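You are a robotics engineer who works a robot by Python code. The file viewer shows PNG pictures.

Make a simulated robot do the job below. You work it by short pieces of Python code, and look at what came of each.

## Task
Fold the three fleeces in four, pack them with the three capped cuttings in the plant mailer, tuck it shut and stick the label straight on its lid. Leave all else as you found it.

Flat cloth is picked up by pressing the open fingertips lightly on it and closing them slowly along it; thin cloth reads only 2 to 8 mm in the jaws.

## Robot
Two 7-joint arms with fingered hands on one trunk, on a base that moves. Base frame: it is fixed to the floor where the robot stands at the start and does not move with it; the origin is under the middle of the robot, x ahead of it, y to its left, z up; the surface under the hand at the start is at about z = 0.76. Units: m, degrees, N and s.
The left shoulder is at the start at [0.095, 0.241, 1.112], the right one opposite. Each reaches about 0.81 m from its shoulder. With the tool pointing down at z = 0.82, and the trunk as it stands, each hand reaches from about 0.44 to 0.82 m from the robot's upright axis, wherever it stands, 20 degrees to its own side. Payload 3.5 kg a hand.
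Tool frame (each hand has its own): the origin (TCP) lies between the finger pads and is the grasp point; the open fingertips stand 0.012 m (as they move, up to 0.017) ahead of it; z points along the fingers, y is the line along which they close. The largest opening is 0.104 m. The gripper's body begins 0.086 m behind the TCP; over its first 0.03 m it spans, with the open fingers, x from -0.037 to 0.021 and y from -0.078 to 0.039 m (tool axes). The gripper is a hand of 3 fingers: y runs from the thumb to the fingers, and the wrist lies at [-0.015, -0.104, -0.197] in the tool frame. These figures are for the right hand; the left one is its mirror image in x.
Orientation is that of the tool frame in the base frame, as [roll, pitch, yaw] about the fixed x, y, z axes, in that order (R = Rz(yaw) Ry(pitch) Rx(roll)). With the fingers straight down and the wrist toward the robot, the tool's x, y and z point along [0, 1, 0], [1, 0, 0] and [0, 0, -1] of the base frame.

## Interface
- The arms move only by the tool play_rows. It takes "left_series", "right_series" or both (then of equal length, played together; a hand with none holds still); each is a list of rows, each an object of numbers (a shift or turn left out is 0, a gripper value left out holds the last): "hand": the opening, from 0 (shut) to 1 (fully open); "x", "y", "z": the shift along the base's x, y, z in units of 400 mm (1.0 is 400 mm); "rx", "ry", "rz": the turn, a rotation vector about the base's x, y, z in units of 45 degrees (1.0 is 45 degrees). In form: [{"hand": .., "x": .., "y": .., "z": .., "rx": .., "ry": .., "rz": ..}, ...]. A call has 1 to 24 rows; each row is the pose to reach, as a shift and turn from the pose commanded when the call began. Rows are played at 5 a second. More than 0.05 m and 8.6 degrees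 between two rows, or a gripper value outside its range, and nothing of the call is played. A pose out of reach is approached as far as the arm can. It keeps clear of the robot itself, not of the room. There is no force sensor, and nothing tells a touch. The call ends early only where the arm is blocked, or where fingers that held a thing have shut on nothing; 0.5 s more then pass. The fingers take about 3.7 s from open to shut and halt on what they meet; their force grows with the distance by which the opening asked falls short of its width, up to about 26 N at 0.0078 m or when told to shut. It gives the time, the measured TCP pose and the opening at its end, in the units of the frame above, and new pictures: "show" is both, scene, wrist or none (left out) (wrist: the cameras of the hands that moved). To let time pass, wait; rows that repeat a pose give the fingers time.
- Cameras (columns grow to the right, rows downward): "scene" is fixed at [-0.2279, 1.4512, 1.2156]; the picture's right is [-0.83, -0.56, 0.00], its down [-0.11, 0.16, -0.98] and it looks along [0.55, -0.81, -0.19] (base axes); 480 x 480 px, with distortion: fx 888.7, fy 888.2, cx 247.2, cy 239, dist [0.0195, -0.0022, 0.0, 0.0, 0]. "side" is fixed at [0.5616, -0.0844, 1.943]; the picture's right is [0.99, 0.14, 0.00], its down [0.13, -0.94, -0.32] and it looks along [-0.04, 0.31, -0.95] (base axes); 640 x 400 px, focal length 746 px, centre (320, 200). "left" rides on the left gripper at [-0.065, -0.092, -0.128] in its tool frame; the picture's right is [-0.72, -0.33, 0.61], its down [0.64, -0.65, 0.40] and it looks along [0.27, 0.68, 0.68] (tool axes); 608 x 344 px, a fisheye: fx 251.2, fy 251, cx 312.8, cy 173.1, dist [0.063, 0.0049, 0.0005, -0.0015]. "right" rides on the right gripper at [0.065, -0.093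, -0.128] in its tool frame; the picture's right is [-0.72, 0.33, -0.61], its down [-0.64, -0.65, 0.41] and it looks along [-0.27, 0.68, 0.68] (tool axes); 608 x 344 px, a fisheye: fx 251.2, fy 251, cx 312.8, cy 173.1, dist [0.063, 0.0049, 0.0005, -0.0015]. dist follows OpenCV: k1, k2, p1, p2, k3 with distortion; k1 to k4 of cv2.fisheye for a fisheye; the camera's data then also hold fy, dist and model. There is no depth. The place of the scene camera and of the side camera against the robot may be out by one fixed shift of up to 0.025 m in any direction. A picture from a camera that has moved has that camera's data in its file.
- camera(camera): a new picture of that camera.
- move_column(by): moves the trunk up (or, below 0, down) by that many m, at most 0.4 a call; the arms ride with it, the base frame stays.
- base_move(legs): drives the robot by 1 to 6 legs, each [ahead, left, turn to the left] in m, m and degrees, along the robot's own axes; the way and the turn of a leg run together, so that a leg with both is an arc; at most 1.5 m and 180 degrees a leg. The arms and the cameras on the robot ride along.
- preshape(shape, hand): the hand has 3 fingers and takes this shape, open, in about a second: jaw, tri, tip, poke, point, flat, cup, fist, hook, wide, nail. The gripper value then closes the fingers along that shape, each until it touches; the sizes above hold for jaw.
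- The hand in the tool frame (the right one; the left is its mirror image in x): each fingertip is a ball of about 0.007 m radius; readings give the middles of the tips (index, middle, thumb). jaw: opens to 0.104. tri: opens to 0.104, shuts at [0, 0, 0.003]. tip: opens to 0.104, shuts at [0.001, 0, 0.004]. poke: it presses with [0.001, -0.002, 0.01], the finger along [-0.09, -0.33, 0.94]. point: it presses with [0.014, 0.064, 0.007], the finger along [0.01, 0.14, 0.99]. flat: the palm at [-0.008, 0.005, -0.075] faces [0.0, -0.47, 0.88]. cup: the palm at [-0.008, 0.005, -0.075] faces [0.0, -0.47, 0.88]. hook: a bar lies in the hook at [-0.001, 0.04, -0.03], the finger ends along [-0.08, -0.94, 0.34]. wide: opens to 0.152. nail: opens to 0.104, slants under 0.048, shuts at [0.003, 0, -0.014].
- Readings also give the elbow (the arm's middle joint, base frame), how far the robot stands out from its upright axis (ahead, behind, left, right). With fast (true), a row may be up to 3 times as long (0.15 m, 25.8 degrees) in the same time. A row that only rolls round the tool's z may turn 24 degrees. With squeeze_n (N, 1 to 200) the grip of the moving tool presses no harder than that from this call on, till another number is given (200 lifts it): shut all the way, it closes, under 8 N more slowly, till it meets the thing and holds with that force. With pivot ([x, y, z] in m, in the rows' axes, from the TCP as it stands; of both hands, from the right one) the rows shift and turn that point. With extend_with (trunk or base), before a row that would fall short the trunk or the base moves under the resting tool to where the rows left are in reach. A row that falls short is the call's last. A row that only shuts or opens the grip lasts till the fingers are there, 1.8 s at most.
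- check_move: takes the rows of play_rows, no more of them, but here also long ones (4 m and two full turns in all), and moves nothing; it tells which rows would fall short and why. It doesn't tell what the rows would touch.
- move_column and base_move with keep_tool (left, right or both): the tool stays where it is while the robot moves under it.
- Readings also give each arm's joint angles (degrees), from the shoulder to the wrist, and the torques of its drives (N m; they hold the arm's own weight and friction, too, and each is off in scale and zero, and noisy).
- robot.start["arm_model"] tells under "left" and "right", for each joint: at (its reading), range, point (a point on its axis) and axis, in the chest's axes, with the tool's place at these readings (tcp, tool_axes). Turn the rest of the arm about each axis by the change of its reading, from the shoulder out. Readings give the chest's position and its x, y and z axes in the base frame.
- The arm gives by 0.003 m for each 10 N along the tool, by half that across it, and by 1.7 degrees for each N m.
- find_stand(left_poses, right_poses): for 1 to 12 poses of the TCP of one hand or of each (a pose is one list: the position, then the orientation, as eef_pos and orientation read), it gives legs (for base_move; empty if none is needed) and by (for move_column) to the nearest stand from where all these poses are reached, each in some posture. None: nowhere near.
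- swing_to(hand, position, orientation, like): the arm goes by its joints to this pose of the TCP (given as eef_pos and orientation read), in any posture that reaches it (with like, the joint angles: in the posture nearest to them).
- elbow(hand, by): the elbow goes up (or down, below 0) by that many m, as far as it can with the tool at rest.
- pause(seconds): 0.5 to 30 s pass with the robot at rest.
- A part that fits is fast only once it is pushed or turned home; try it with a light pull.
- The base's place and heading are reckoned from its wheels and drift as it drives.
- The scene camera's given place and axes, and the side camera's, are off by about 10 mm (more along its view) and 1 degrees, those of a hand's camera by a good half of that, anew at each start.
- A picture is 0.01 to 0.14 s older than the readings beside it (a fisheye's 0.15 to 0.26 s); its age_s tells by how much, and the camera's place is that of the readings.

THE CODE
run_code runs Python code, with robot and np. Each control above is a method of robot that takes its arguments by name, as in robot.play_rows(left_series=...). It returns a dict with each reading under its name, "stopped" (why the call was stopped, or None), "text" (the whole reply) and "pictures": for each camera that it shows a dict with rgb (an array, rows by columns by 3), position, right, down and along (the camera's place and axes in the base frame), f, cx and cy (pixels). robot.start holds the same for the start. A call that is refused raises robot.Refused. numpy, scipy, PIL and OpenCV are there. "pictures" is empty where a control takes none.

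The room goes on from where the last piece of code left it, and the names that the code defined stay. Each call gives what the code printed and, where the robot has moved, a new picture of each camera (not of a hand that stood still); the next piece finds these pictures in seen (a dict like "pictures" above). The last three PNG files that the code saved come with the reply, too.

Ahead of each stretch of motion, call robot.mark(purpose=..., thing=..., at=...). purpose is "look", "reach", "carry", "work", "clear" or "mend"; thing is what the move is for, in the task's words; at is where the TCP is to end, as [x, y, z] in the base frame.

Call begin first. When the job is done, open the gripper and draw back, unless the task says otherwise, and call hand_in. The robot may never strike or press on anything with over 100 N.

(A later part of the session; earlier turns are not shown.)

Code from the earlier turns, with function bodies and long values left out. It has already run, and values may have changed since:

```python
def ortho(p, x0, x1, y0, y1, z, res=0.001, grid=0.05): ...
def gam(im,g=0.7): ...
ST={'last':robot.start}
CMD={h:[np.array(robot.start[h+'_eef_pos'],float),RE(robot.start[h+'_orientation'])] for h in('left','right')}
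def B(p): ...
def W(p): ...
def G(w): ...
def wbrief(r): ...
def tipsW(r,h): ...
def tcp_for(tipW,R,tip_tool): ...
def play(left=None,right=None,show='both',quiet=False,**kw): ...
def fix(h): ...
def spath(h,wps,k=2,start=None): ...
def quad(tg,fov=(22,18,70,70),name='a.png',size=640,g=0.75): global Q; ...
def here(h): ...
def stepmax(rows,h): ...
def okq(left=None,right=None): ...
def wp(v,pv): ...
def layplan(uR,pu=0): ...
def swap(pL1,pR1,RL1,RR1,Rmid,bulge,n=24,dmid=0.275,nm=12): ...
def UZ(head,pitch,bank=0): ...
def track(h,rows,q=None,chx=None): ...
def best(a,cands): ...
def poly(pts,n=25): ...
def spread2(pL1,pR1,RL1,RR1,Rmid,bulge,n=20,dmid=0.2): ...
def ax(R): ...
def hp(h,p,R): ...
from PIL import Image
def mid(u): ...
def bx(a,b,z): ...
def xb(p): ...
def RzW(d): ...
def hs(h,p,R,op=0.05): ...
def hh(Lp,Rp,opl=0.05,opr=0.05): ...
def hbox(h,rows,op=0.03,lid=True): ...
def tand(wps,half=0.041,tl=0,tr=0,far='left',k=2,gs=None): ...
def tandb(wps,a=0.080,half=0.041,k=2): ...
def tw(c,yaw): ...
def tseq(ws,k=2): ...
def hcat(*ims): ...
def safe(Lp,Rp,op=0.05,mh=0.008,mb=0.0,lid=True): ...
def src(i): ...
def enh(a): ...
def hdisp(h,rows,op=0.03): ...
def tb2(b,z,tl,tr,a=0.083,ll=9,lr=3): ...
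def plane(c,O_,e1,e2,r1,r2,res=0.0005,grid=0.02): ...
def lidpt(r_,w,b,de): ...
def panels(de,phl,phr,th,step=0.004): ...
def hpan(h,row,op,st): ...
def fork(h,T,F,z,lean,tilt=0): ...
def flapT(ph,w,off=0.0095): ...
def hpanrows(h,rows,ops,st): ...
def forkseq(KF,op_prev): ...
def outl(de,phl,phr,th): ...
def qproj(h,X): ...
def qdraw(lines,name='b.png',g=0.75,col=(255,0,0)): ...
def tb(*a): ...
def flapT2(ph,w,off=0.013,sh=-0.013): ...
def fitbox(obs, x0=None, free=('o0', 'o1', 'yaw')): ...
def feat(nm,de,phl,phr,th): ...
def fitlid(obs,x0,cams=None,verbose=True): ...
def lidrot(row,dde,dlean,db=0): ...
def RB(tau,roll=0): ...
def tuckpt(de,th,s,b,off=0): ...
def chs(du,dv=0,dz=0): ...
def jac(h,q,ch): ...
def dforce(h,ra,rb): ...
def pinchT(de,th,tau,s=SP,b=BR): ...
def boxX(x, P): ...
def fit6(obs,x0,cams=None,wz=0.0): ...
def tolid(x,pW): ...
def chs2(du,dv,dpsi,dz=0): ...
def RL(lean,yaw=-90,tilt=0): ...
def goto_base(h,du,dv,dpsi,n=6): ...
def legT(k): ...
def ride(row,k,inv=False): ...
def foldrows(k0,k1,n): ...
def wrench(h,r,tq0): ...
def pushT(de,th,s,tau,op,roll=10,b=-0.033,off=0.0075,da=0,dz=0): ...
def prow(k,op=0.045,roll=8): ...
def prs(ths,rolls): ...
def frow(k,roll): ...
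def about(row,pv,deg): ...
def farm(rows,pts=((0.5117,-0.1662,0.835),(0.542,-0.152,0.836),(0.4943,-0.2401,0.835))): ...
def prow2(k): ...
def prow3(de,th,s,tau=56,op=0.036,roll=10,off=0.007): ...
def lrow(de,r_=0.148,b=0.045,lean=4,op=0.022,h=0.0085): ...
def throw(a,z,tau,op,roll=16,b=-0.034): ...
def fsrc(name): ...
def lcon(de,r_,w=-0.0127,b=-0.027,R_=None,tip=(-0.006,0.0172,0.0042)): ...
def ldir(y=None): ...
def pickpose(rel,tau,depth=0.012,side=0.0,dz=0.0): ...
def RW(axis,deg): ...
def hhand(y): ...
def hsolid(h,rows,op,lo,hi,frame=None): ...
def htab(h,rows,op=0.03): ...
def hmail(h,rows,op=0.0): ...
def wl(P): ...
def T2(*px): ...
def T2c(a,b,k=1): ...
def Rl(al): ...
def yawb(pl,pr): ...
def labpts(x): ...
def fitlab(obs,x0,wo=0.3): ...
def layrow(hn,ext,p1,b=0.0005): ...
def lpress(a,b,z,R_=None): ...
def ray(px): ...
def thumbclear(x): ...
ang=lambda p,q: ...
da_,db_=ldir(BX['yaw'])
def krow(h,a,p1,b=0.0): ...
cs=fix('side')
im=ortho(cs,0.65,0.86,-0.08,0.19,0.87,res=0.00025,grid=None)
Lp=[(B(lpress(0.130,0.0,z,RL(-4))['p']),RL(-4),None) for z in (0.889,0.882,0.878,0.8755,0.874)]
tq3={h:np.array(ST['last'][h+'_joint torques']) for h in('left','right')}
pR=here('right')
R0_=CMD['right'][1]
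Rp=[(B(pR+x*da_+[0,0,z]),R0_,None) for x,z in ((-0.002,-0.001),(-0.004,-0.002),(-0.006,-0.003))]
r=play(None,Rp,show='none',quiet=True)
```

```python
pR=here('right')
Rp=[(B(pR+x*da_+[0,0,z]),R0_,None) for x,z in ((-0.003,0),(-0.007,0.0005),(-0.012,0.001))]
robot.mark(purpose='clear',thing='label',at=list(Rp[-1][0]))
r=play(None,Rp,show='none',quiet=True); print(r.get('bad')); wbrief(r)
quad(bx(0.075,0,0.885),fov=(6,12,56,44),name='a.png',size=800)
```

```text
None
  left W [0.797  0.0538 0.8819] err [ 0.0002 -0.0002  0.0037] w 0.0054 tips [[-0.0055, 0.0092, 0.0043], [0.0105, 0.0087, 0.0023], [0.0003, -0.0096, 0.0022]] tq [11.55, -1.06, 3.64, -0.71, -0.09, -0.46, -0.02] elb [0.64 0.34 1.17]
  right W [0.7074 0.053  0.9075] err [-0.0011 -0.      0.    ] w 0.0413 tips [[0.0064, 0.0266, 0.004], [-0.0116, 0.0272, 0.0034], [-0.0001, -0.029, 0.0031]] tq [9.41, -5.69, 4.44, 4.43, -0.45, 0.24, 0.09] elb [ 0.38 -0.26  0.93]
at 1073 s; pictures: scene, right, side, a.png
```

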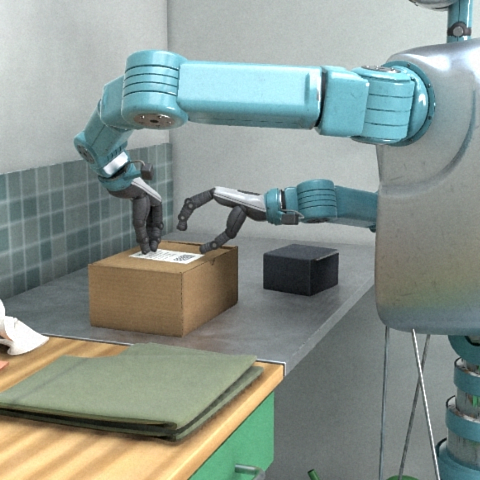

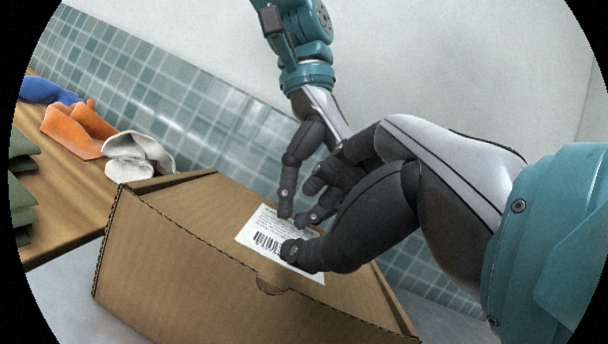

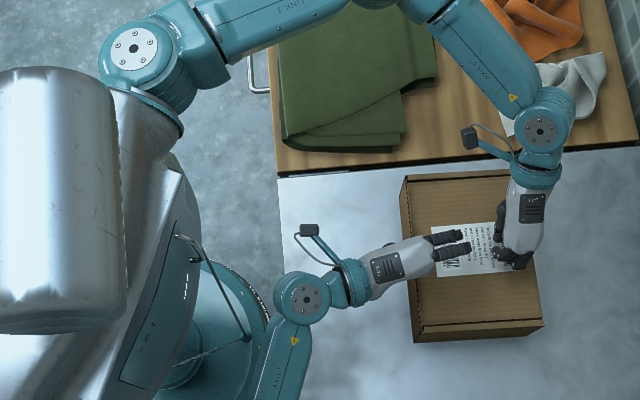

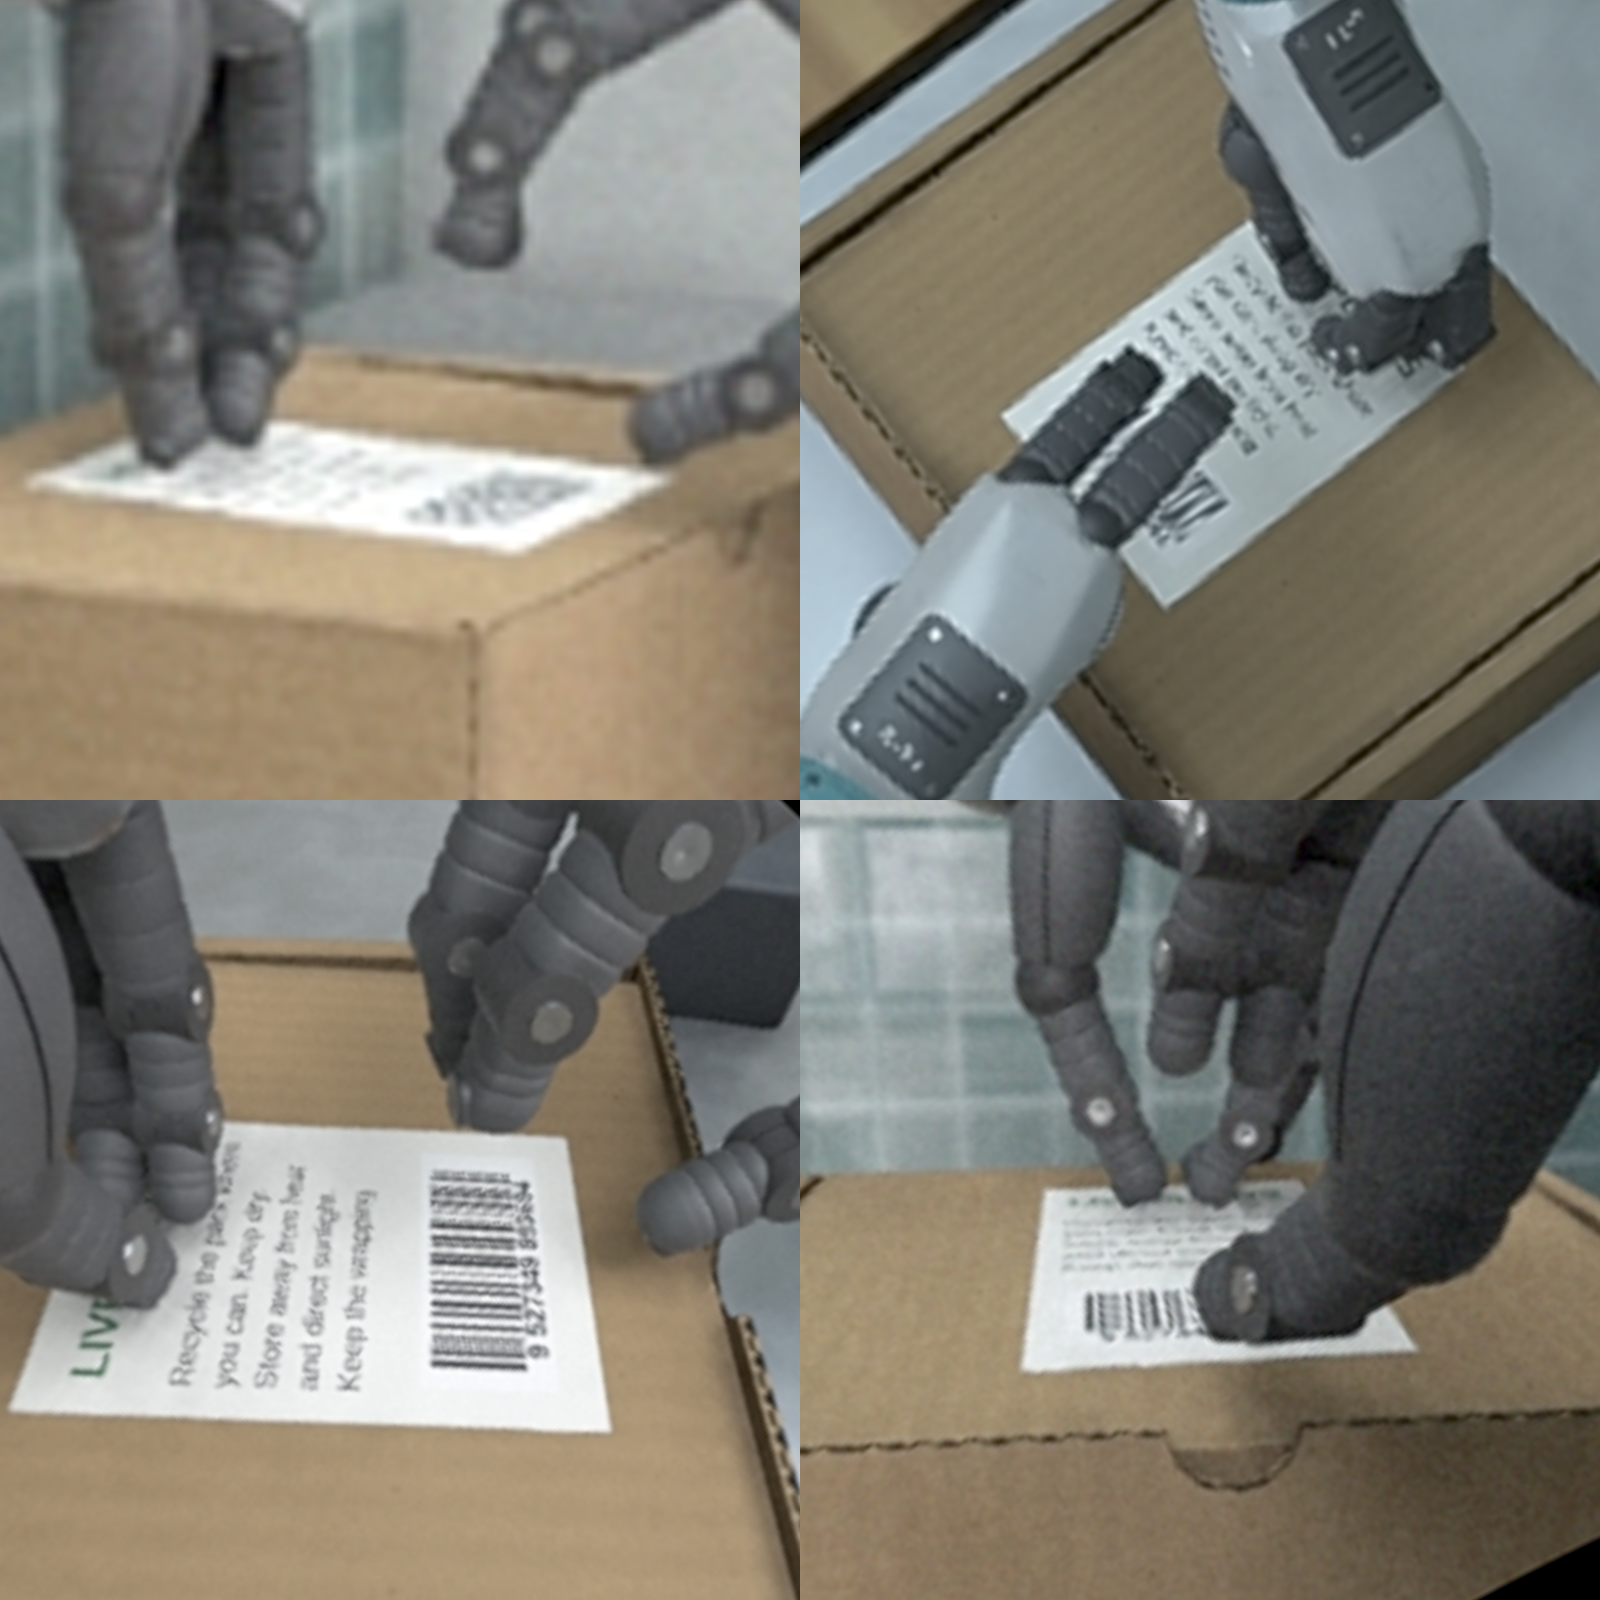

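```python
NLl=T2((515,553),(1001,415),(611,1431),(1021,1371)); FLl=T2((27,484),(9,1410),(1045,1190)); NRl=T2((677,476),(1166,608),(565,1137),(1418,1350))
for c in (NLl,NRl,FLl): print(xb(c[0]).round(4),c[1])
print(np.round([xb(t_) for t_ in tipsW(r,'left')],4))
quad(bx(0.005,0,0.867),fov=(3,12,30,22),name='a.png',size=700)
```

```text
[0.0309 0.0385 0.8647] [0.0011, 0.0005, 0.0019, 0.0011]
[ 0.0316 -0.0387  0.8652] [0.002, 0.0003, 0.002, 0.0009]
[0.1455 0.0396 0.8688] [0.0038, 0.0041, 0.0006]
[[ 0.1227 -0.0065  0.878 ]
 [ 0.1388 -0.006   0.879 ]
 [ 0.1286  0.0123  0.8796]]
at 1073 s; pictures: a.png
```

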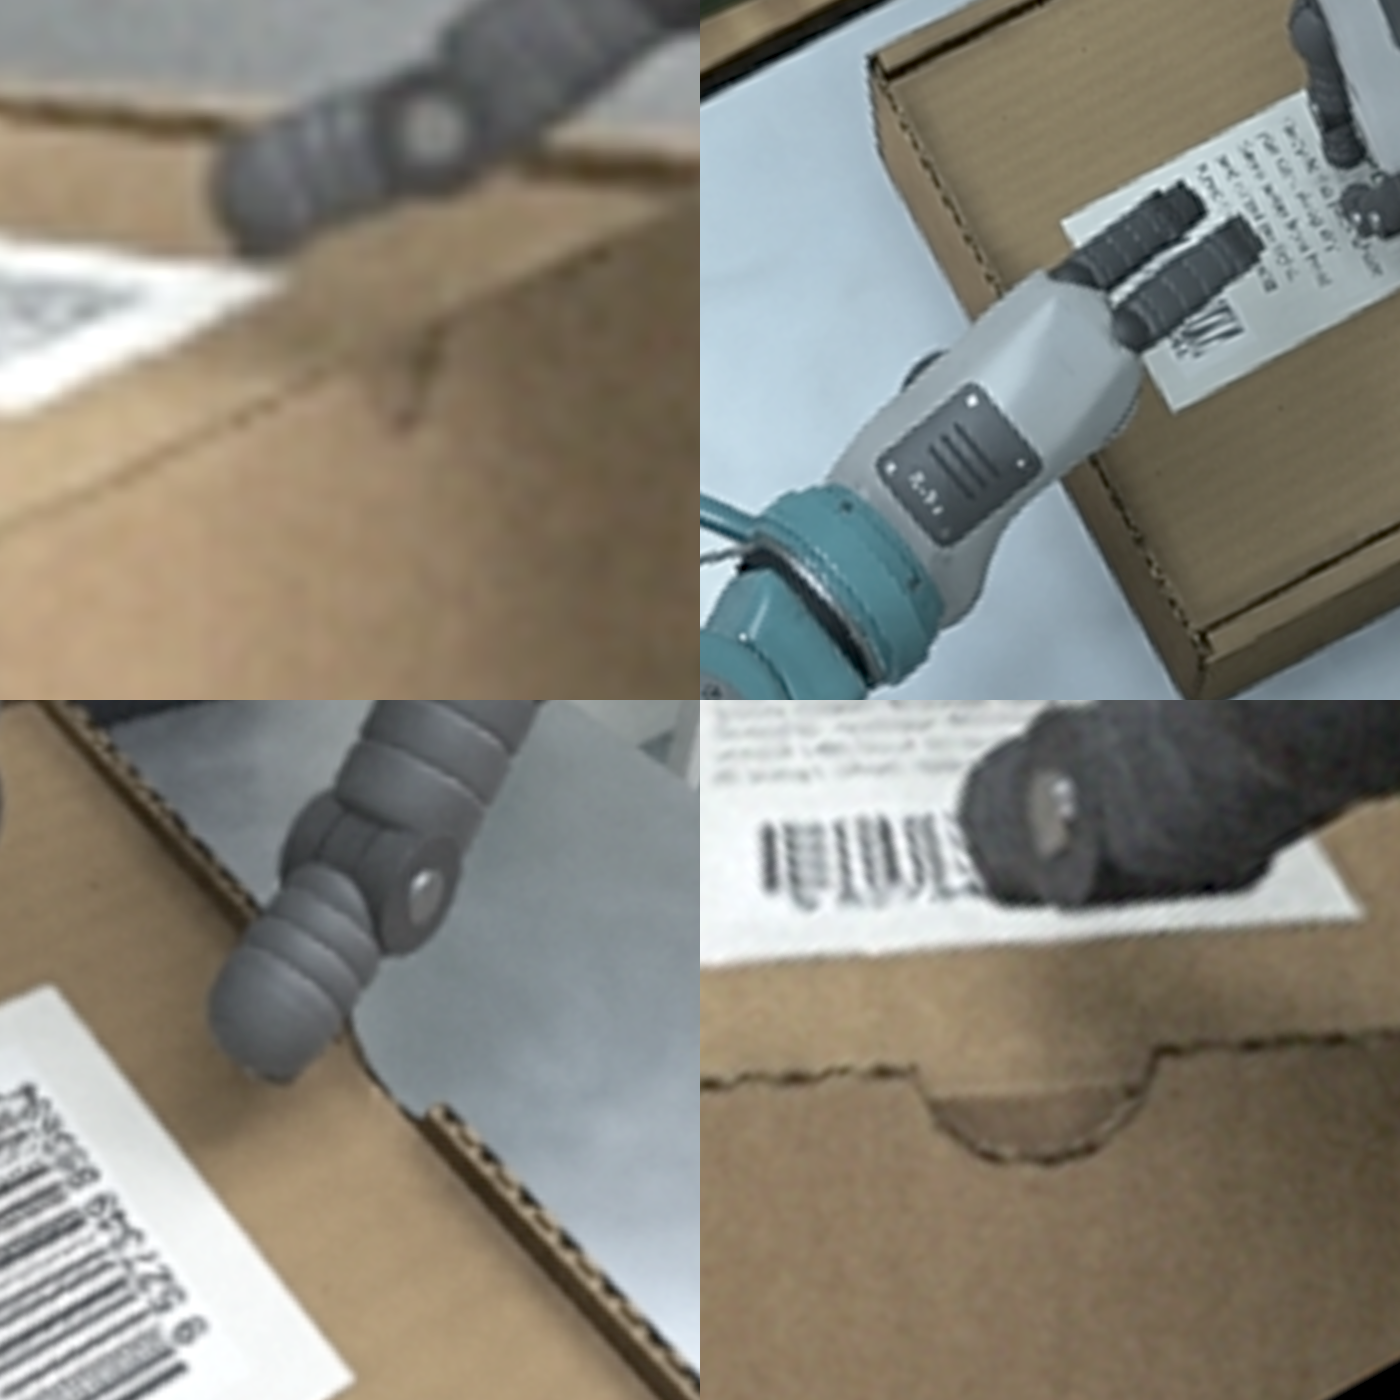

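```python
pR=here('right')
Rp=spath('right',[dict(p=pR+[-0.016,-0.003,0.016],n=2),dict(p=[0.64,0.0,0.955],R=RB(52,18),n=4),dict(p=[0.595,-0.075,0.985],R=RB(58,18),n=6)],1)
As=[0.130,0.128,0.122,0.113,0.102,0.090,0.078,0.066,0.056,0.049,0.045,0.044]
Ln=np.interp(As,[0.10,0.13],[2,-3])
Lp=[(B(lpress(a,-0.001,0.8757-0.035*(0.13-a),RL(l))['p']),RL(l),None) for a,l in zip(As,Ln)]
print(okq(Lp,Rp),hh(Lp,Rp,0.004,0.043),hmail('right',Rp,0.042).min(),hdisp('right',Rp,0.04).min())
assert okq(Lp,Rp)[0] and hh(Lp,Rp,0.004,0.043).min()>0.015
robot.mark(purpose='work',thing='label',at=list(Lp[-1][0]))
r=play(Lp,Rp,show='none',quiet=True); print(r.get('bad')); wbrief(r); print(wrench('left',r,tq3['left']),np.round([xb(t_) for t_ in tipsW(r,'left')],4))
quad(bx(0.075,0,0.87),fov=(9,14,70,50),name='a.png',size=800)
qdraw([[np.array(x) for x in((0,-0.118,0.87),(0,0.118,0.87),(0.172,0.118,0.87),(0.172,-0.118,0.87),(0,-0.118,0.87))],[np.array(x) for x in((0.031,0.0385,0.8647),(0.0316,-0.0387,0.865),(0.146,-0.0376,0.869),(0.1455,0.0396,0.869),(0.031,0.0385,0.8647))]],'a.png')
```

```text
(True, '') [0.043 0.05  0.056 0.061 0.063 0.067 0.07  0.073 0.08  0.09  0.102 0.117] 0.014 0.132
None
  left W [0.7113 0.0553 0.8781] err [ 0.001  -0.0004  0.0014] w 0.0051 tips [[-0.0055, 0.0092, 0.0043], [0.0111, 0.0105, 0.0042], [0.0003, -0.0096, 0.0022]] tq [10.24, -1.77, 4.14, 0.38, 0.21, 0.08, 0.09] elb [0.61 0.39 1.19]
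  right W [ 0.594  -0.0751  0.9858] err [-0.0009 -0.0003  0.0008] w 0.0413 tips [[0.0064, 0.0266, 0.004], [-0.0116, 0.0272, 0.0034], [-0.0001, -0.029, 0.0031]] tq [7.21, -0.43, 4.56, 4.2, -0.57, 0.04, 0.03] elb [ 0.29 -0.4   0.94]
(array([-0.76, -3.58, -9.02]), array([-3.87, -0.86, -1.54,  1.6 , -0.31,  0.27,  0.09])) [[ 0.0374 -0.0078  0.8736]
 [ 0.054  -0.009   0.8744]
 [ 0.0431  0.0111  0.8759]]
at 1076 s; pictures: scene, right, left, side, a.png
```

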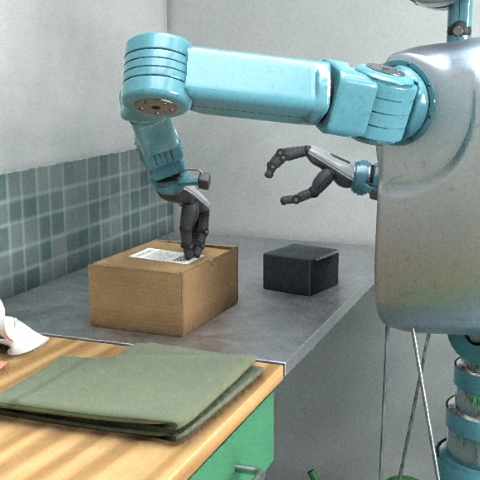

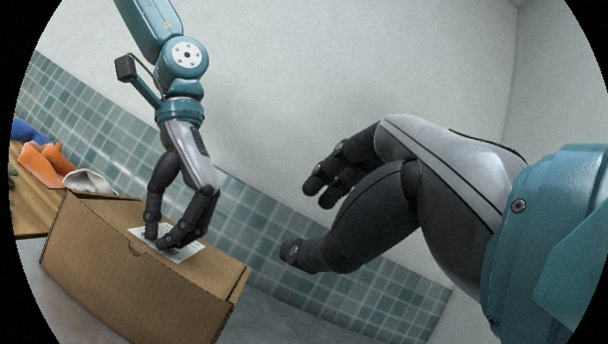

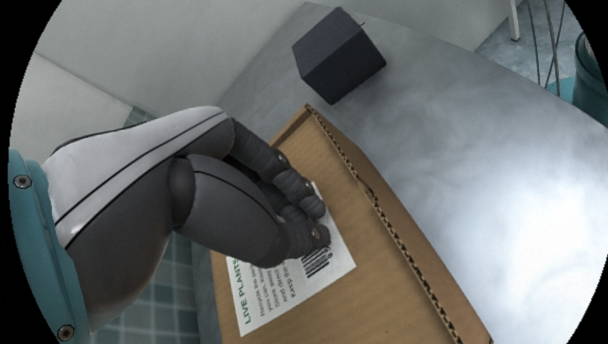

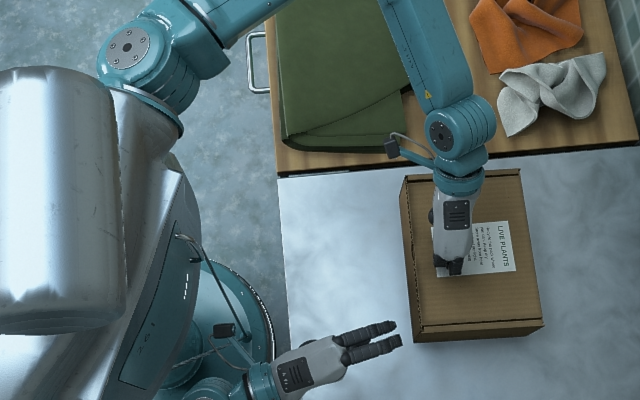

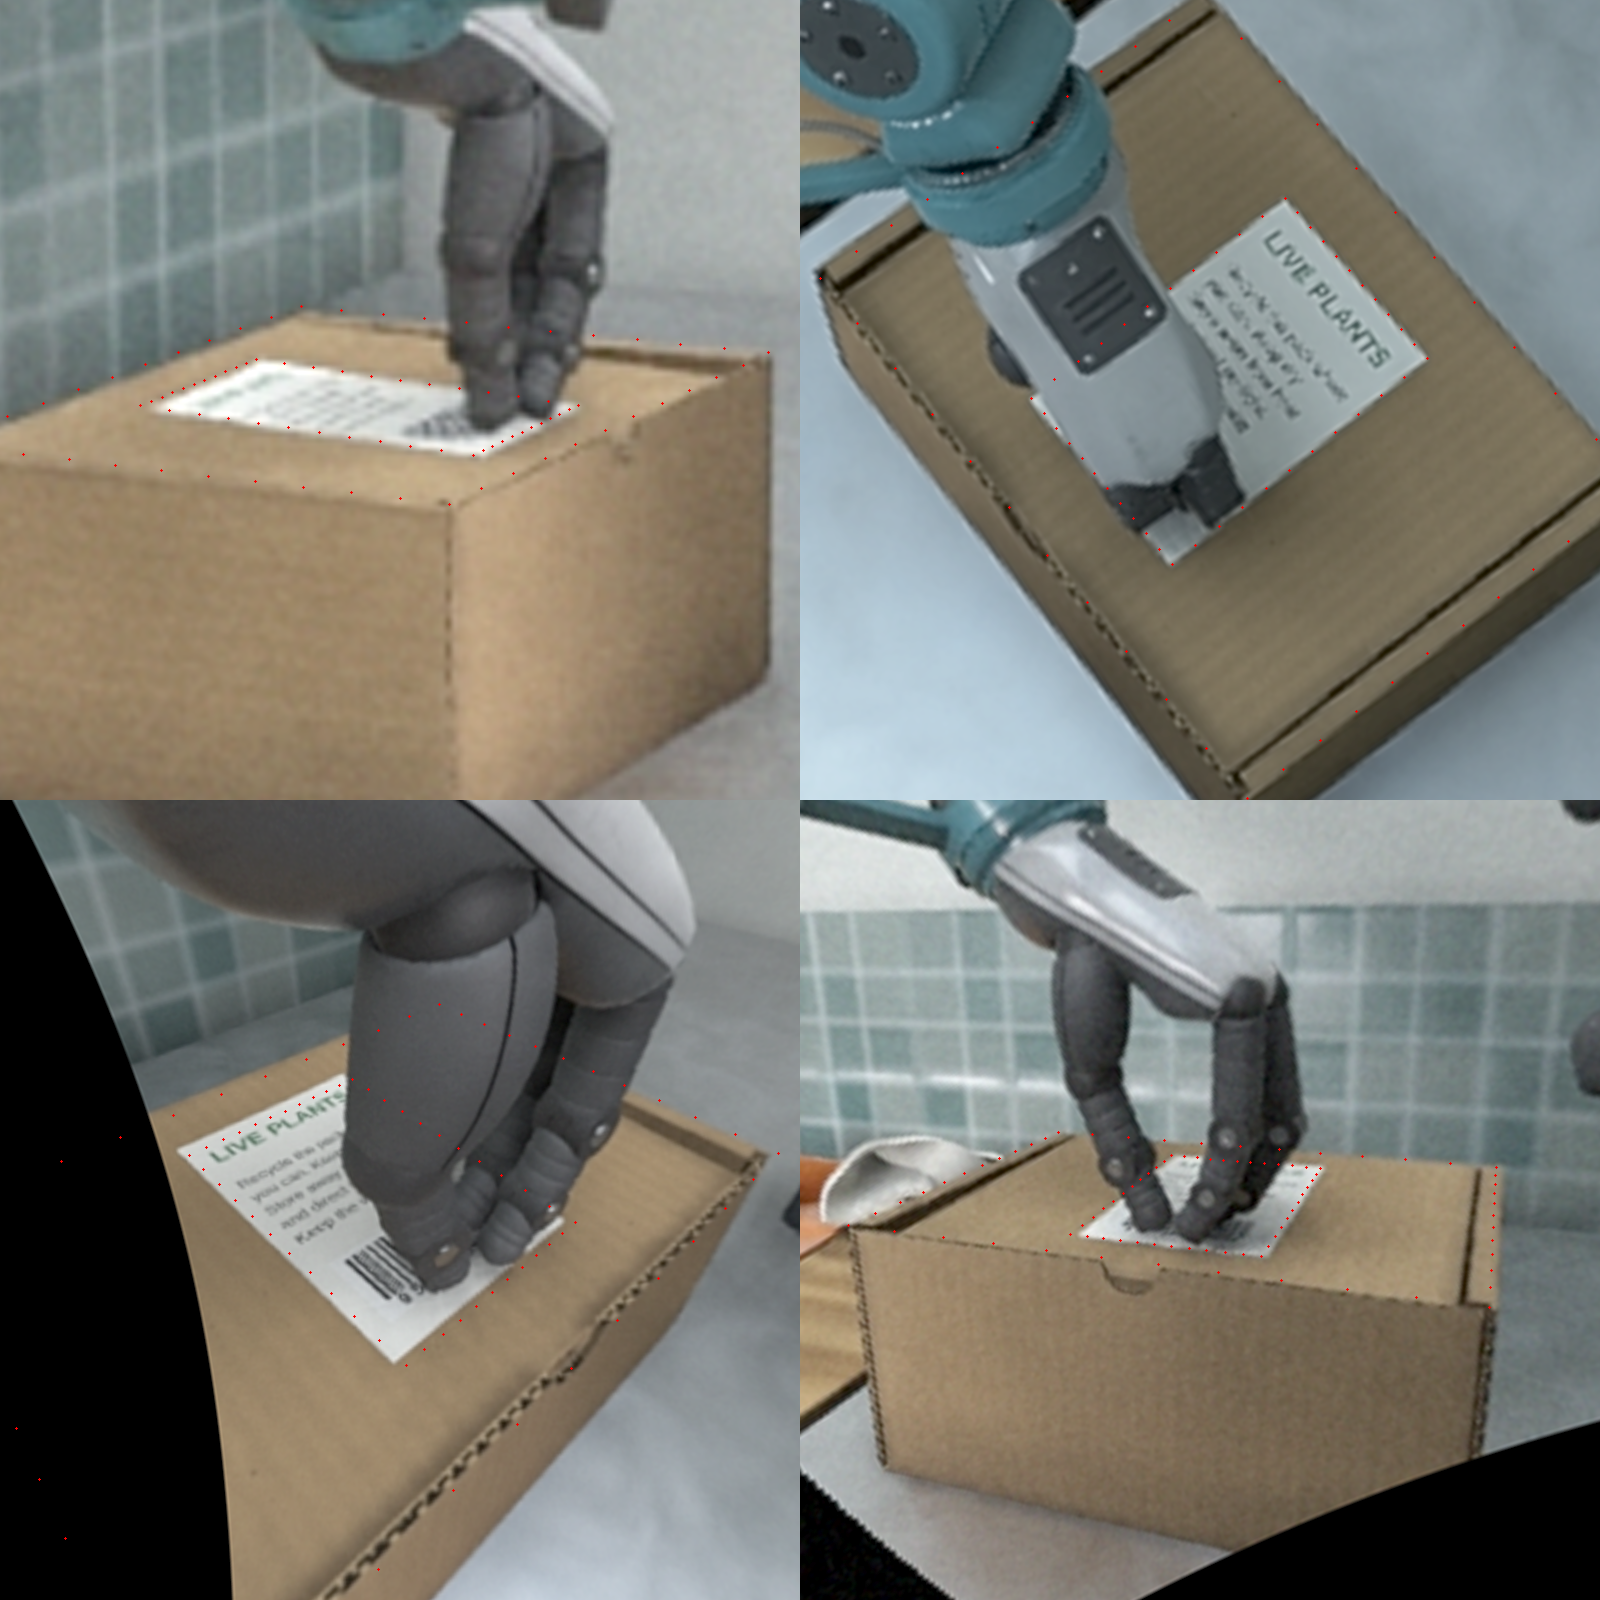

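```python
def lp(a,z,op,l=2,b=0.0):
    R_=RL(l); return (B(tcp_for(bx(a,b,z),R_,np.array([0.002,0,0.004]))),R_,None if op is None else G(op))
print(xb(here('left')),xb(W(lp(0.044,0.8727,None)[0])))
Lp=[lp(0.045,0.8716,0.004,b=0.0015),lp(0.046,0.8707,0.004,b=0.001),lp(0.046,0.8705,0.004,b=0.001)]+[lp(0.046,0.8705,o,b=b_) for o,b_ in((0.013,0.0008),(0.019,0.0006),(0.025,0.0004),(0.031,0.0002),(0.036,0))]
robot.mark(purpose='work',thing='label',at=list(Lp[-1][0]))
r=play(Lp,None,show='none',quiet=True); print(r.get('bad')); wbrief(r); print(wrench('left',r,tq3['left']),np.round([xb(t_) for t_ in tipsW(r,'left')],4))
quad(bx(0.075,0,0.87),fov=(9,14,70,50),name='a.png',size=800)
qdraw([[np.array(x) for x in((0,-0.118,0.87),(0,0.118,0.87),(0.172,0.118,0.87),(0.172,-0.118,0.87),(0,-0.118,0.87))],[np.array(x) for x in((0.031,0.0385,0.8647),(0.0316,-0.0387,0.865),(0.146,-0.0376,0.869),(0.1455,0.0396,0.869),(0.031,0.0385,0.8647))]],'a.png')
```

```text
[0.0419 0.002  0.8767] [ 0.0419 -0.      0.8766]
None
  left W [0.7128 0.0526 0.8776] err [ 0.0007 -0.0011  0.0032] w 0.0371 tips [[-0.0062, 0.0264, 0.0039], [0.0121, 0.023, 0.0031], [-0.0005, -0.0214, 0.0023]] tq [9.16, -1.39, 3.57, -0.63, -0.13, 0.23, -0.09] elb [0.61 0.39 1.19]
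  right W [ 0.5941 -0.0747  0.9856] err [-0.0009  0.0001  0.0006] w 0.0413 tips [[0.0064, 0.0266, 0.004], [-0.0116, 0.0272, 0.0034], [-0.0001, -0.029, 0.0031]] tq [7.25, 0.13, 4.06, 4.51, -0.61, 0.06, 0.01] elb [ 0.29 -0.4   0.94]
(array([  0.95,  -2.96, -11.9 ]), array([-4.95, -0.48, -2.11,  0.59, -0.65,  0.42, -0.09])) [[ 0.0384 -0.0276  0.8736]
 [ 0.0566 -0.0242  0.8751]
 [ 0.0439  0.0202  0.8752]]
at 1079 s; pictures: scene, left, side, a.png
```

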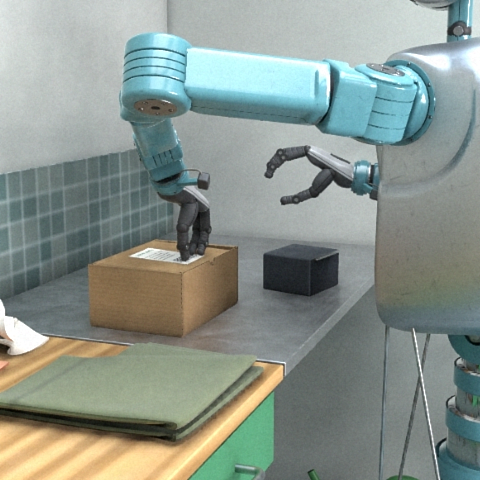

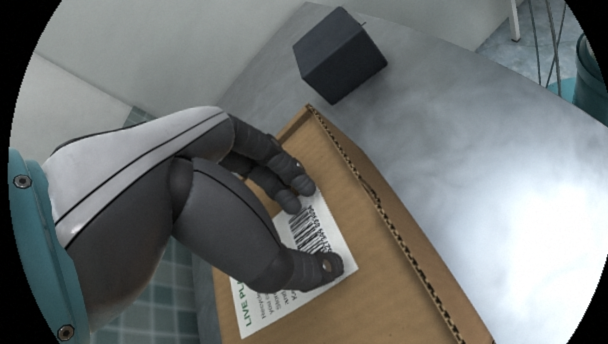

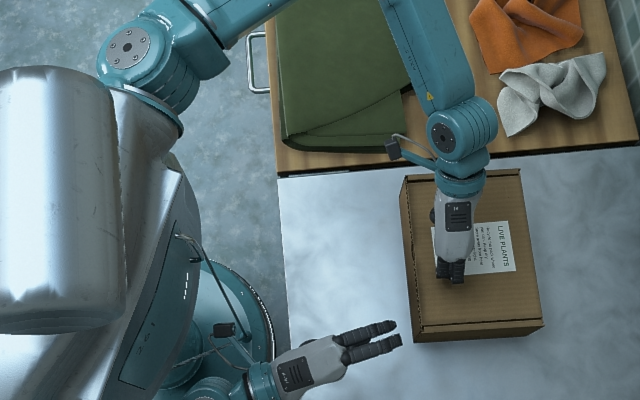

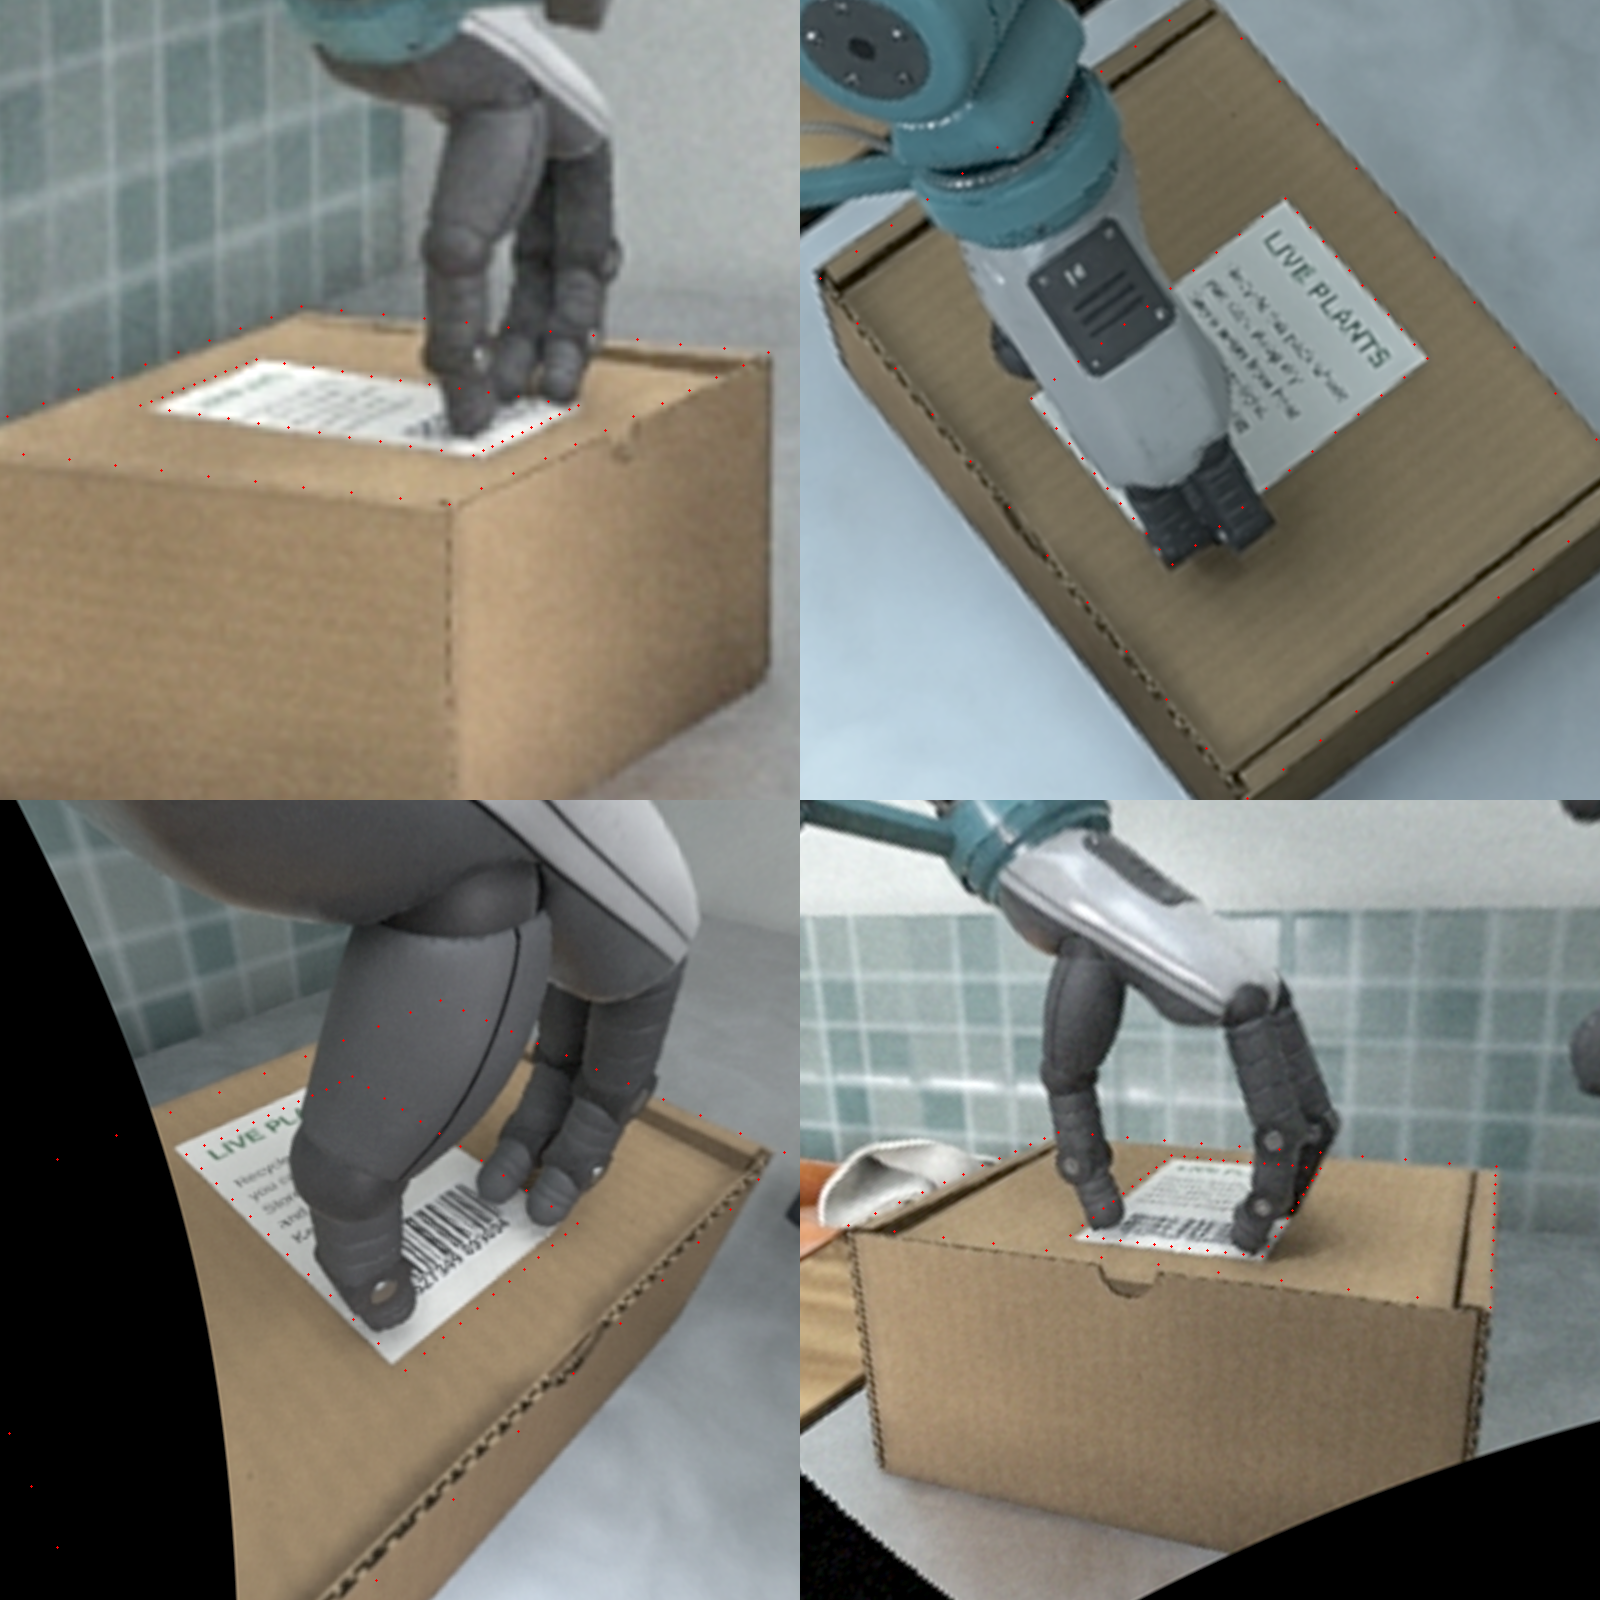

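```python
As=[0.050,0.057,0.065,0.073,0.080,0.086,0.091,0.097,0.105,0.114,0.123,0.129,0.131]
Lp=[lp(a,0.8705+0.046*(a-0.046),None) for a in As]
pe=W(Lp[-1][0])
Lq=spath('left',[dict(p=pe+[0,0,0.016],n=2,g1=G(0.036)),dict(p=pe+[-0.01,0.02,0.07],n=3,g0=G(0.036),g1=G(0.05)),dict(p=[0.70,0.19,1.02],R=RL(4,-82),n=8,g0=G(0.05),g1=1.0)],1,start=Lp[-1])
Lq[0]=(B(pe+[0,0,0.007]),Lq[0][1],Lq[0][2])
print(okq(Lp+Lq,None),stepmax(Lp+Lq,'left'),[t[2].round(2) for t in track('left',Lq)][::4]); assert okq(Lp+Lq,None)[0]
robot.mark(purpose='work',thing='label',at=list(Lp[-1][0]))
r=play(Lp,None,show='none',quiet=True); print(r.get('bad')); wbrief(r); print(wrench('left',r,tq3['left']),np.round([xb(t_) for t_ in tipsW(r,'left')],4))
if not r.get('bad'):
    Rq=[(CMD['right'][0],CMD['right'][1],g) for g in np.linspace(G(0.044),1.0,len(Lq))]
    robot.mark(purpose='clear',thing='plant mailer',at=list(Lq[-1][0]))
    r=play(Lq,Rq,show='none',quiet=True); print(r.get('bad')); wbrief(r)
quad(bx(0.085,0,0.85),fov=(11,16,70,60),name='a.png',size=900)
cs=fix('side'); im=ortho(cs,0.65,0.86,-0.08,0.19,0.868,res=0.00025,grid=None); Image.fromarray(gam(im,0.75)).save('b.png')
```

```text
(True, '') (1.0, np.float64(0.021)) [array([0.63, 0.35, 1.17]), array([0.61, 0.38, 1.2 ]), array([0.56, 0.45, 1.2 ]), array([0.5 , 0.5 , 1.17])]
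None
  left W [0.7968 0.0498 0.8812] err [-0.0002 -0.0013  0.0029] w 0.038 tips [[-0.0054, 0.0236, 0.0038], [0.0114, 0.0253, 0.0043], [0.0028, -0.0253, 0.0023]] tq [11.26, -0.31, 4.16, -1.38, -0.34, -0.36, -0.11] elb [0.63 0.35 1.17]
  right W [ 0.5941 -0.0746  0.9857] err [-0.001   0.0002  0.0007] w 0.0413 tips [[0.0064, 0.0266, 0.004], [-0.0116, 0.0272, 0.0034], [-0.0001, -0.029, 0.0031]] tq [7.48, 0.05, 4.12, 4.23, -0.57, 0.13, 0.05] elb [ 0.29 -0.4   0.94]
(array([ 2.7 , -0.33, -6.81]), array([-2.85,  0.6 , -1.52, -0.16, -0.86, -0.17, -0.11])) [[ 0.1232 -0.0248  0.8773]
 [ 0.14   -0.0265  0.8774]
 [ 0.1312  0.0241  0.8789]]
None
  left W [0.7004 0.1899 1.0196] err [ 0.0004 -0.     -0.0004] w 0.0958 tips [[-0.0062, 0.0595, 0.0021], [0.0108, 0.0587, 0.0039], [-0.0001, -0.0605, 0.0005]] tq [6.48, -5.78, 5.62, -0.78, 0.44, -0.34, 0.03] elb [0.5  0.5  1.17]
  right W [ 0.595  -0.0749  0.9851] err [-0.      0.0001  0.0001] w 0.0964 tips [[0.0058, 0.0576, 0.0027], [-0.0108, 0.0591, 0.0038], [0.0, -0.0592, 0.0015]] tq [6.76, -0.51, 4.43, 4.35, -0.56, 0.08, 0.02] elb [ 0.29 -0.4   0.94]
at 1088 s; pictures: scene, right, left, side, a.png, b.png
```

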